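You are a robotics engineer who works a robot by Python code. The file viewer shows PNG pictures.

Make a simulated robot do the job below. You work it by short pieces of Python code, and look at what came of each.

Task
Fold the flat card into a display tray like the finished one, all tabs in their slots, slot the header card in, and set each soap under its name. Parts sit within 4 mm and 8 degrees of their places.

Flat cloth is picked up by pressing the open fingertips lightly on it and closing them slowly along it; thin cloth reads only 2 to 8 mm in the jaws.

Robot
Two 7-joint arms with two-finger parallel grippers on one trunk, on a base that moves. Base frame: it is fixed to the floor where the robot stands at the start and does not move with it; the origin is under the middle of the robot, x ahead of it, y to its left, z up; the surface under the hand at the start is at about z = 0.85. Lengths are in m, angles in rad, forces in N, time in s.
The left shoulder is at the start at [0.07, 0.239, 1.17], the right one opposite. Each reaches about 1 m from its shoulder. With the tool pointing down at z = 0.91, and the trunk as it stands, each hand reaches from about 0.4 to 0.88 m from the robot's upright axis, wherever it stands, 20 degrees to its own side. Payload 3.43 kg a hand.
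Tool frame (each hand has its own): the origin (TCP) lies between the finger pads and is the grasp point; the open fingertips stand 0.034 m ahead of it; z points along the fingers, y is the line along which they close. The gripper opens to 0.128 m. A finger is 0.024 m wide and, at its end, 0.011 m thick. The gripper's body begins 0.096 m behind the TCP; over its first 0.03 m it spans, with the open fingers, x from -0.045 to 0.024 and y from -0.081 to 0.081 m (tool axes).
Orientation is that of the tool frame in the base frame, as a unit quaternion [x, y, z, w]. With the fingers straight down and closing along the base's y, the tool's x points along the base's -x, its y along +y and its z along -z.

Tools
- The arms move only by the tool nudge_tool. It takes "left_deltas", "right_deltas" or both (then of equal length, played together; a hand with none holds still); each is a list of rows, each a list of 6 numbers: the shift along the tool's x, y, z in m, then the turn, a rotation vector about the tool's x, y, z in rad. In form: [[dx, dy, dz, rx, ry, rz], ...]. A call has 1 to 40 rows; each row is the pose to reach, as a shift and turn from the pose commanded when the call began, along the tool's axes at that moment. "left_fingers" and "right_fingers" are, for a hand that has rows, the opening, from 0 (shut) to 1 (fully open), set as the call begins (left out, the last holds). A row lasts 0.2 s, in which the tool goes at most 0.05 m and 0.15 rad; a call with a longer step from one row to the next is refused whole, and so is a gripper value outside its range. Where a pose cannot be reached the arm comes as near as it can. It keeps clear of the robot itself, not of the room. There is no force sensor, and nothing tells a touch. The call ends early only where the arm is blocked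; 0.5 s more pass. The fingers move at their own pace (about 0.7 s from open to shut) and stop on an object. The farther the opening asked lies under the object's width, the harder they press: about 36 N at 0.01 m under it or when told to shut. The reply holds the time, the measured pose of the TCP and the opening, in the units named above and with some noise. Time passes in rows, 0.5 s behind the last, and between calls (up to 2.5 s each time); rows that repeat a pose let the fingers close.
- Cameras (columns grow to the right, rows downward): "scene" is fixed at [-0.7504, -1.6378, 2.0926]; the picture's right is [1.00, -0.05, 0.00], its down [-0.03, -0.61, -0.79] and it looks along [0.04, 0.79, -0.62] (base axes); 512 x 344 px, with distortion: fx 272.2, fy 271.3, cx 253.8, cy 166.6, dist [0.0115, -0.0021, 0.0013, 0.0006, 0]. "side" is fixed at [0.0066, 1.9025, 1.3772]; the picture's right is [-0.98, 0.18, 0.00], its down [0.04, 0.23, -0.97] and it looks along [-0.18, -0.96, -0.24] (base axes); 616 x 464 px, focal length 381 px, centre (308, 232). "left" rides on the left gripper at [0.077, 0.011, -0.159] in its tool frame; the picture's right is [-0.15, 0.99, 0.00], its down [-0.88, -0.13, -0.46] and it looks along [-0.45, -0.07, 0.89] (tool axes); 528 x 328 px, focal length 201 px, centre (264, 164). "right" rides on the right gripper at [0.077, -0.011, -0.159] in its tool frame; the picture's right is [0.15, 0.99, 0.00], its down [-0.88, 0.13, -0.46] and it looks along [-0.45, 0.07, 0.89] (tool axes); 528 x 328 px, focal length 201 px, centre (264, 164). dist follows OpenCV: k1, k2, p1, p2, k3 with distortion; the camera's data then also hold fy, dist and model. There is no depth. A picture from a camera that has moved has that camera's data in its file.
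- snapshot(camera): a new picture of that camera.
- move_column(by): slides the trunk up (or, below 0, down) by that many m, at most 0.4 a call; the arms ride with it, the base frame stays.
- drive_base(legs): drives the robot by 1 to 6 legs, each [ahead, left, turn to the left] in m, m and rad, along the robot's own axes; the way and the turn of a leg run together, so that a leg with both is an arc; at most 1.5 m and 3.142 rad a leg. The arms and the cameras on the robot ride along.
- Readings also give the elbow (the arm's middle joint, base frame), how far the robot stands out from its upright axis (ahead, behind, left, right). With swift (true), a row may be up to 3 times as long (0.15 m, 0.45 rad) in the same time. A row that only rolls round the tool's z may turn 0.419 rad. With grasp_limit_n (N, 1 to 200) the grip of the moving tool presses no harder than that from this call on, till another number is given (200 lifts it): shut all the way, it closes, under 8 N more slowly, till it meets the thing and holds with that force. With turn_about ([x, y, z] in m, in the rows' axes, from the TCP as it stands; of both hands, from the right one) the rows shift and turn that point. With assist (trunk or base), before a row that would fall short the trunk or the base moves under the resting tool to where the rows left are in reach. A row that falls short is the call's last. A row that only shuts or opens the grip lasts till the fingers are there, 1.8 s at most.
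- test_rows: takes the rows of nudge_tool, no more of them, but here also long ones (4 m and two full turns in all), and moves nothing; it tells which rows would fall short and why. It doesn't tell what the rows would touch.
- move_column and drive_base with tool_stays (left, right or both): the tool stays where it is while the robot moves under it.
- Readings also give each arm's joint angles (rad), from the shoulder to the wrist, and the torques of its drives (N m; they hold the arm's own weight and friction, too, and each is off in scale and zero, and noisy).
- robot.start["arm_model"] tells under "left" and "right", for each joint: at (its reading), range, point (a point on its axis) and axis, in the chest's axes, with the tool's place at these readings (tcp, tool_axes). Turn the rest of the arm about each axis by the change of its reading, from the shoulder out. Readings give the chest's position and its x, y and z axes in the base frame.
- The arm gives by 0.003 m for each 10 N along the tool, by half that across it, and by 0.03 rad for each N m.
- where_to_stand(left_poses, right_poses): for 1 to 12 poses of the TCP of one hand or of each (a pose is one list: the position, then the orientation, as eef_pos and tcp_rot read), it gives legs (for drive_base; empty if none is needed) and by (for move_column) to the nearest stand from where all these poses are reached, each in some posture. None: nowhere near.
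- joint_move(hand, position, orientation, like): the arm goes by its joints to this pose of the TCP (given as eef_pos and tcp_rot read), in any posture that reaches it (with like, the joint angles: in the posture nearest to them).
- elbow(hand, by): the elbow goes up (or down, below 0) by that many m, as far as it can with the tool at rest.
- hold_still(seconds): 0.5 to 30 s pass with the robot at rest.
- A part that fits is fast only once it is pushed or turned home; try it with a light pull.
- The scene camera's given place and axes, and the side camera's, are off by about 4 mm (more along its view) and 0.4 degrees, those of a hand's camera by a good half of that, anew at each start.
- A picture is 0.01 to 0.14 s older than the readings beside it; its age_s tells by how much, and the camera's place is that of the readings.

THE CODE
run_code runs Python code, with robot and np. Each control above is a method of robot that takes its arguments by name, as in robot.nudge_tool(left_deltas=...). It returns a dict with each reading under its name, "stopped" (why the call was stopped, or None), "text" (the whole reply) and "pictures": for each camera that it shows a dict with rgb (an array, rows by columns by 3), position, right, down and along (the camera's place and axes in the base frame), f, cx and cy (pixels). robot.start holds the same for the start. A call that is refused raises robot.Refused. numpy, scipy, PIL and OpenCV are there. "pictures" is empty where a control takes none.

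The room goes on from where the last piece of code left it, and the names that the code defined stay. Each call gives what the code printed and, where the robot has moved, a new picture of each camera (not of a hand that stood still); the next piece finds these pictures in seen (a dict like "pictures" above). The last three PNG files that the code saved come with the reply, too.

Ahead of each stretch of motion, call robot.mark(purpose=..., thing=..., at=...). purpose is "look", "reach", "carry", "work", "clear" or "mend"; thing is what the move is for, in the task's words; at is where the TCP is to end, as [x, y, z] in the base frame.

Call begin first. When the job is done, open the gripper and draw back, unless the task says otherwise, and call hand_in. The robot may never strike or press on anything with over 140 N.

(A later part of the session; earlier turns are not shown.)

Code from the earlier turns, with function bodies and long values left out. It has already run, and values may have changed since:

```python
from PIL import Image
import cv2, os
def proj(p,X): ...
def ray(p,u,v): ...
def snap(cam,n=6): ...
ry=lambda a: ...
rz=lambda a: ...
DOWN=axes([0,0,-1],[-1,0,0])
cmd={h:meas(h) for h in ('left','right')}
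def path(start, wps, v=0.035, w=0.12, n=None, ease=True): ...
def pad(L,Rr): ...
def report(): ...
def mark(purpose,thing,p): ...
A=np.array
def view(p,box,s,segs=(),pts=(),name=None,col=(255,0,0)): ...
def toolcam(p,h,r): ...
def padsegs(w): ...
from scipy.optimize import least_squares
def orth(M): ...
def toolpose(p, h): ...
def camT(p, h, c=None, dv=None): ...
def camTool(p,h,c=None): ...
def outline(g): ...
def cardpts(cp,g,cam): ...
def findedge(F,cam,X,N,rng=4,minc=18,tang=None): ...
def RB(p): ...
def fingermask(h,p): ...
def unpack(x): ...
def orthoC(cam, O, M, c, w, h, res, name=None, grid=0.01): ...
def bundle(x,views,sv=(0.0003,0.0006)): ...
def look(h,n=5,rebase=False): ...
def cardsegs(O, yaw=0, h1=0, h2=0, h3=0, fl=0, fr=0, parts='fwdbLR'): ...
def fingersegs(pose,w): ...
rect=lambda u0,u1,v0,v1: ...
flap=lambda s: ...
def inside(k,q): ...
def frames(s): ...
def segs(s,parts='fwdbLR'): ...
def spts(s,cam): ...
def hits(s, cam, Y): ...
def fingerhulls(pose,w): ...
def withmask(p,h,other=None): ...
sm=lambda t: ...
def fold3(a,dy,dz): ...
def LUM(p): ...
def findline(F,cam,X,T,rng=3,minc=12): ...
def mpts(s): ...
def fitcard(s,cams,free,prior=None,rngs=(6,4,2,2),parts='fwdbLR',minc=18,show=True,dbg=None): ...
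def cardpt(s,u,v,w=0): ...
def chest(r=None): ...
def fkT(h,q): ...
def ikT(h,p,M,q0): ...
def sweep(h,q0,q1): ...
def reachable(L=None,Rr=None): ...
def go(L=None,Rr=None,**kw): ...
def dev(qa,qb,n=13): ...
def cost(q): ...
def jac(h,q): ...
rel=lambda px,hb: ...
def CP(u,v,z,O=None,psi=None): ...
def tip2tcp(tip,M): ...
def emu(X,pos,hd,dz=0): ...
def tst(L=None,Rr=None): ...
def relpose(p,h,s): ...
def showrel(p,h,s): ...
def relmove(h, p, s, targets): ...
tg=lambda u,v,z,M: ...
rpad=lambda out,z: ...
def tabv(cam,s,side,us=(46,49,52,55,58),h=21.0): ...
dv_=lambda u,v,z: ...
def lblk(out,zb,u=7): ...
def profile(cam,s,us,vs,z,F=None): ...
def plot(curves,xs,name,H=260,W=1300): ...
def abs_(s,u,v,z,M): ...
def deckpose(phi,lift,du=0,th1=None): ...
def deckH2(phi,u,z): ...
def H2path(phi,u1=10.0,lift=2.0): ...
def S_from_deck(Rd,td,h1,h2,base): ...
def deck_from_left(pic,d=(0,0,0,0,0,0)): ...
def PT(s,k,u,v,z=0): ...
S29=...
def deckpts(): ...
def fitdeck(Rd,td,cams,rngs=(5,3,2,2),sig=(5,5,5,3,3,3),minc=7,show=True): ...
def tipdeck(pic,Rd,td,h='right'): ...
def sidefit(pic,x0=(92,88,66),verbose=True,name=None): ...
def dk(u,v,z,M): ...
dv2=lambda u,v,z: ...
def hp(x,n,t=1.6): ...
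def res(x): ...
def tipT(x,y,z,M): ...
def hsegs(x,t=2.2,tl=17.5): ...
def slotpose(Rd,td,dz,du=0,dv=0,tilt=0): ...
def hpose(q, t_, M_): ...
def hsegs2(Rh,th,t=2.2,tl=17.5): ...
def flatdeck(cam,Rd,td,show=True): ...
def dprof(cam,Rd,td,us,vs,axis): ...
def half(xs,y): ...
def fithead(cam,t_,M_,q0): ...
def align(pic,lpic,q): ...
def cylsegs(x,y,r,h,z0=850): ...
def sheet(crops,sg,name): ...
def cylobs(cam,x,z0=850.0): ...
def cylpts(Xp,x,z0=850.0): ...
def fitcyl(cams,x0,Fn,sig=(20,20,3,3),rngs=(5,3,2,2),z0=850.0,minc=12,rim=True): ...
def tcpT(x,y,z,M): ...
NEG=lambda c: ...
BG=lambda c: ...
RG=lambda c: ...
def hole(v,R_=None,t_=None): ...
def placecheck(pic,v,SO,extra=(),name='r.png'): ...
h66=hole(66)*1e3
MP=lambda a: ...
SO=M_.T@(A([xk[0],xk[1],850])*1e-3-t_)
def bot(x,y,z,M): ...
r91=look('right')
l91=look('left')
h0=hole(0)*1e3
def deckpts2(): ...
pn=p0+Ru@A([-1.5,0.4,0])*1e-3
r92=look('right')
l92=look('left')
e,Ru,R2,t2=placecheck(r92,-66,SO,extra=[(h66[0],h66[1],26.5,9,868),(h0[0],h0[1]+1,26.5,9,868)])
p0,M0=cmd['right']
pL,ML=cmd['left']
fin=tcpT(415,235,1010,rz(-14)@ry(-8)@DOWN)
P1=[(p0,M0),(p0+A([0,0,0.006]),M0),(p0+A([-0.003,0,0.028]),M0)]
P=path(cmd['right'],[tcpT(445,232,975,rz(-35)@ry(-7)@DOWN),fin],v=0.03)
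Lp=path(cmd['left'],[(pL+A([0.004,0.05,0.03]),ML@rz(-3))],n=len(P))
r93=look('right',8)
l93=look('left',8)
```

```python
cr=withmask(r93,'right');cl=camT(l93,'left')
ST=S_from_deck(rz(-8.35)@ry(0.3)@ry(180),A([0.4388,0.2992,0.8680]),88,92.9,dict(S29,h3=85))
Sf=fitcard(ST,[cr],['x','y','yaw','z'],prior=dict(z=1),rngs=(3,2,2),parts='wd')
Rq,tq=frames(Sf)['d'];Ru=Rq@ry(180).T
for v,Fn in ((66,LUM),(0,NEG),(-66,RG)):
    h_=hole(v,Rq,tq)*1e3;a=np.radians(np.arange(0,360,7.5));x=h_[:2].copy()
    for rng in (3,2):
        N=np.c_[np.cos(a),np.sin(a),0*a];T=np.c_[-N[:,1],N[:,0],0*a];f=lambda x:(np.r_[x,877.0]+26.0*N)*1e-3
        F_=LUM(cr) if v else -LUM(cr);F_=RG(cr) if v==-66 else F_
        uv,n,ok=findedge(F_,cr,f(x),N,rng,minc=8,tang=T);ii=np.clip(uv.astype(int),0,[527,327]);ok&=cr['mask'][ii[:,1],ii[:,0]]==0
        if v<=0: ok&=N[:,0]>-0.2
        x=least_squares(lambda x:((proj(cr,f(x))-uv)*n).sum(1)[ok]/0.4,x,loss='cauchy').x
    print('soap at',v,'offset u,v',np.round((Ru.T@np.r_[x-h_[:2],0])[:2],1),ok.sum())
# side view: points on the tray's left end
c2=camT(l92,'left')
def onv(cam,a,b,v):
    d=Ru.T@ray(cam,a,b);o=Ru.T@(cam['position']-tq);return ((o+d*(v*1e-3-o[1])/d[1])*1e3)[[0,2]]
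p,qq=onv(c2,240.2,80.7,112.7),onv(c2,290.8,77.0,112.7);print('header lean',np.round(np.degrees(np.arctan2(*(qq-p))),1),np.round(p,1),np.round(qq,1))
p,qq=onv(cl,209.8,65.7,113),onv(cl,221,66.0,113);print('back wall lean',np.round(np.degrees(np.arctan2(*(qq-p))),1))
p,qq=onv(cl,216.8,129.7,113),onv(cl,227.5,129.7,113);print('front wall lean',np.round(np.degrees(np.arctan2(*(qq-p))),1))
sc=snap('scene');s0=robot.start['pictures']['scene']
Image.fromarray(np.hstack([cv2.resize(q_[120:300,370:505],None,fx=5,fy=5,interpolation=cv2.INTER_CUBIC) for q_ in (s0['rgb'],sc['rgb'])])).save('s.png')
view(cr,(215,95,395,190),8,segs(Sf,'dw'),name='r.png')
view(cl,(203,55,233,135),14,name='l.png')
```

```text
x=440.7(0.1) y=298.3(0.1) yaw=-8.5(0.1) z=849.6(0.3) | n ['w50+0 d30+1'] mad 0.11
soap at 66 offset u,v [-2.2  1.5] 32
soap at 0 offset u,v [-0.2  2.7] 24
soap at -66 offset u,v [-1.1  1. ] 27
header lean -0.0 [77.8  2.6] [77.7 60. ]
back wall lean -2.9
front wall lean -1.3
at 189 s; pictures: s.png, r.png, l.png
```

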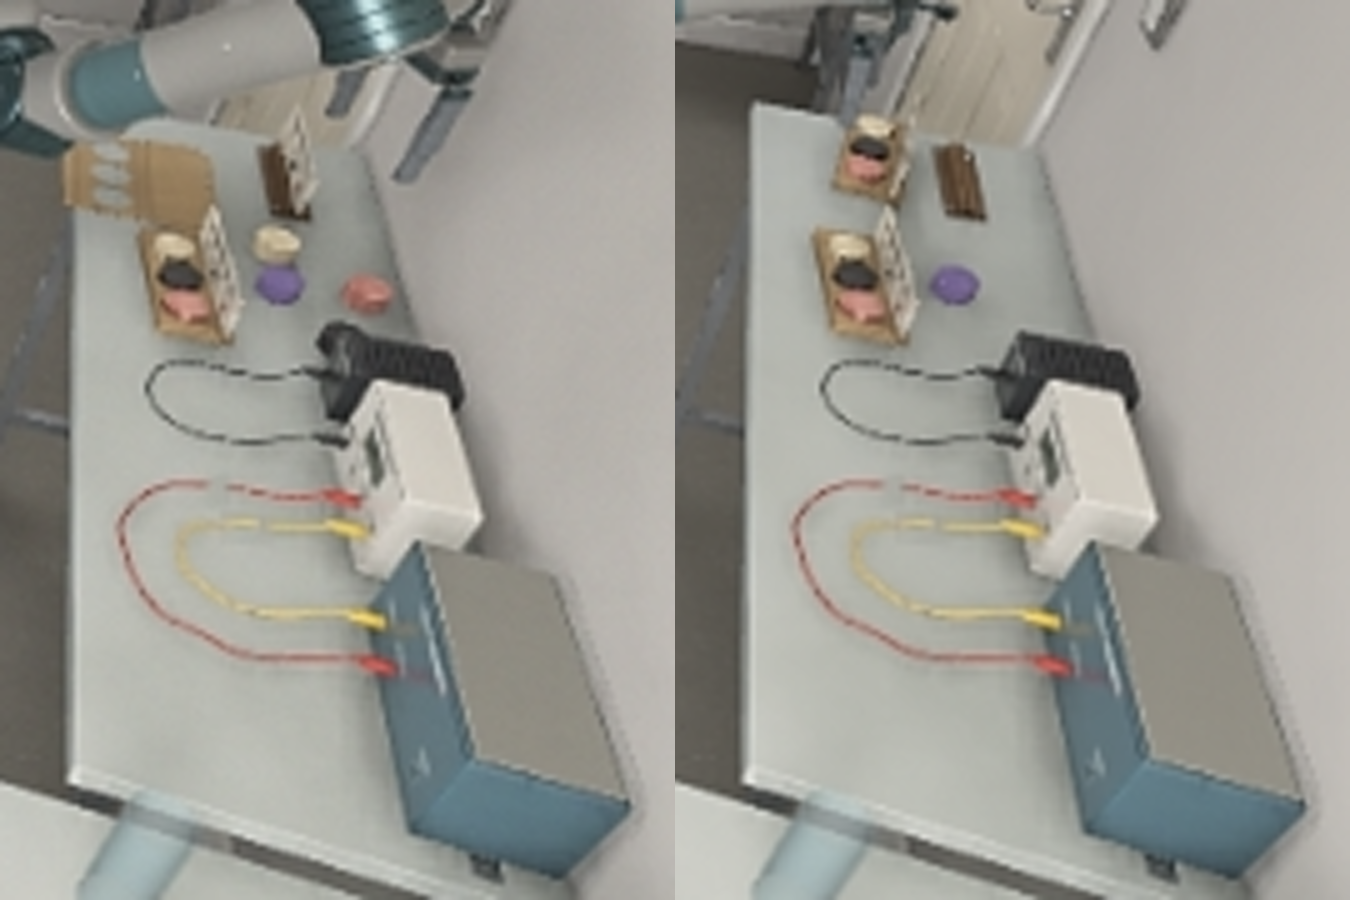

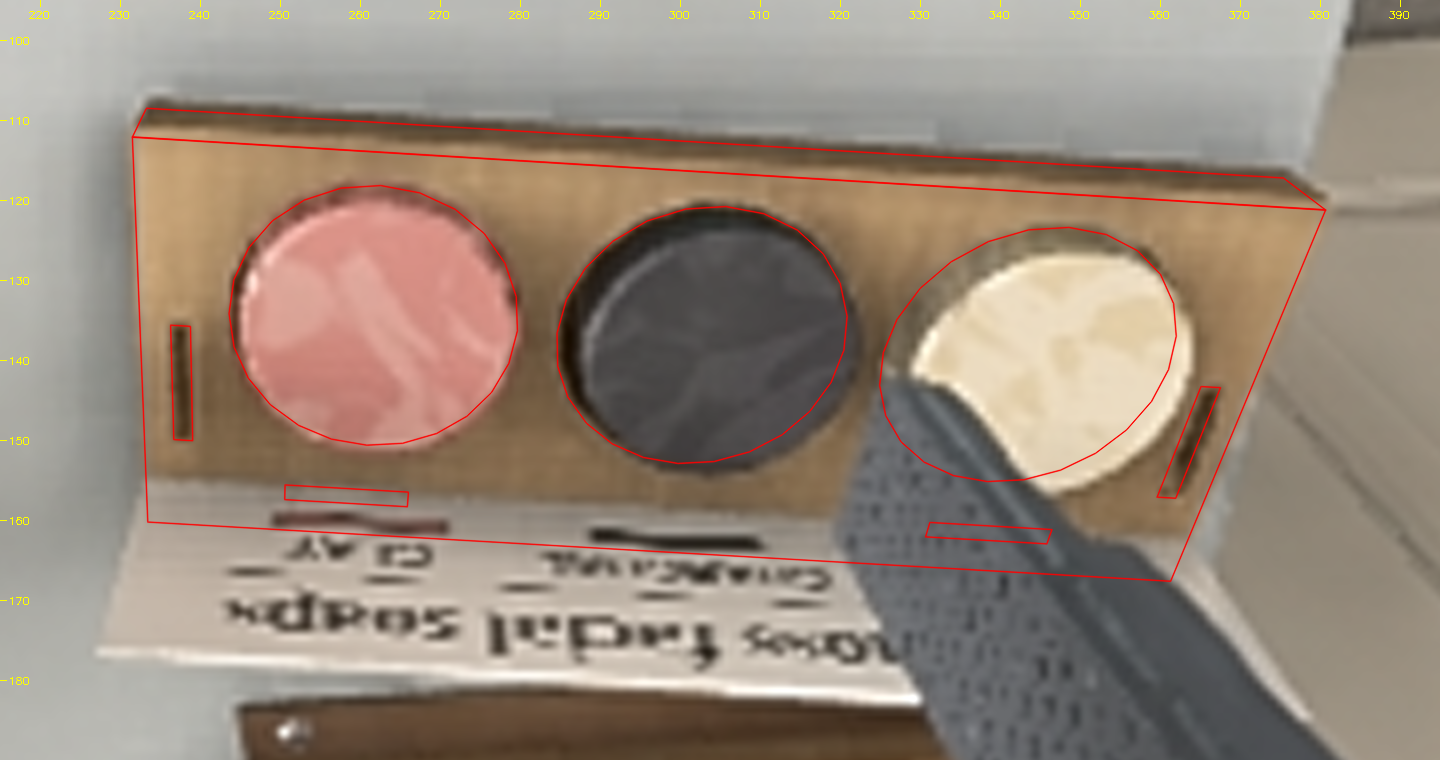

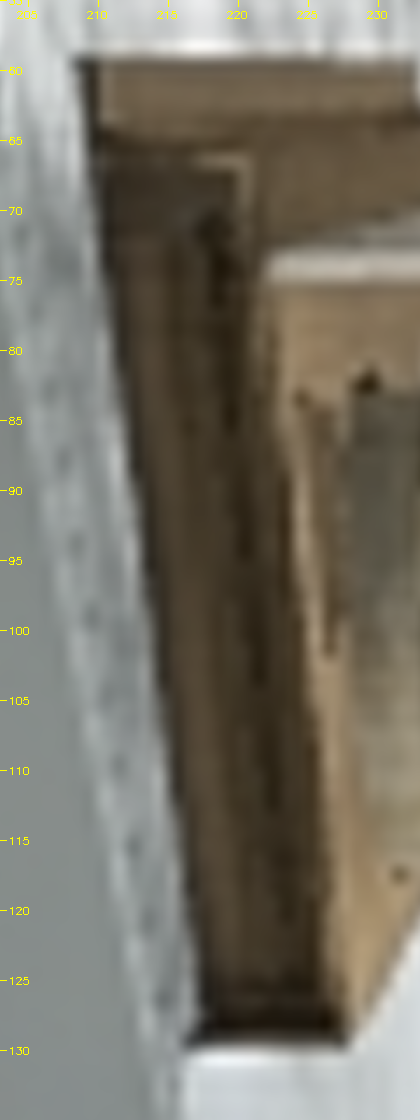

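Request:
hand_in()

```text
Handed in.
```

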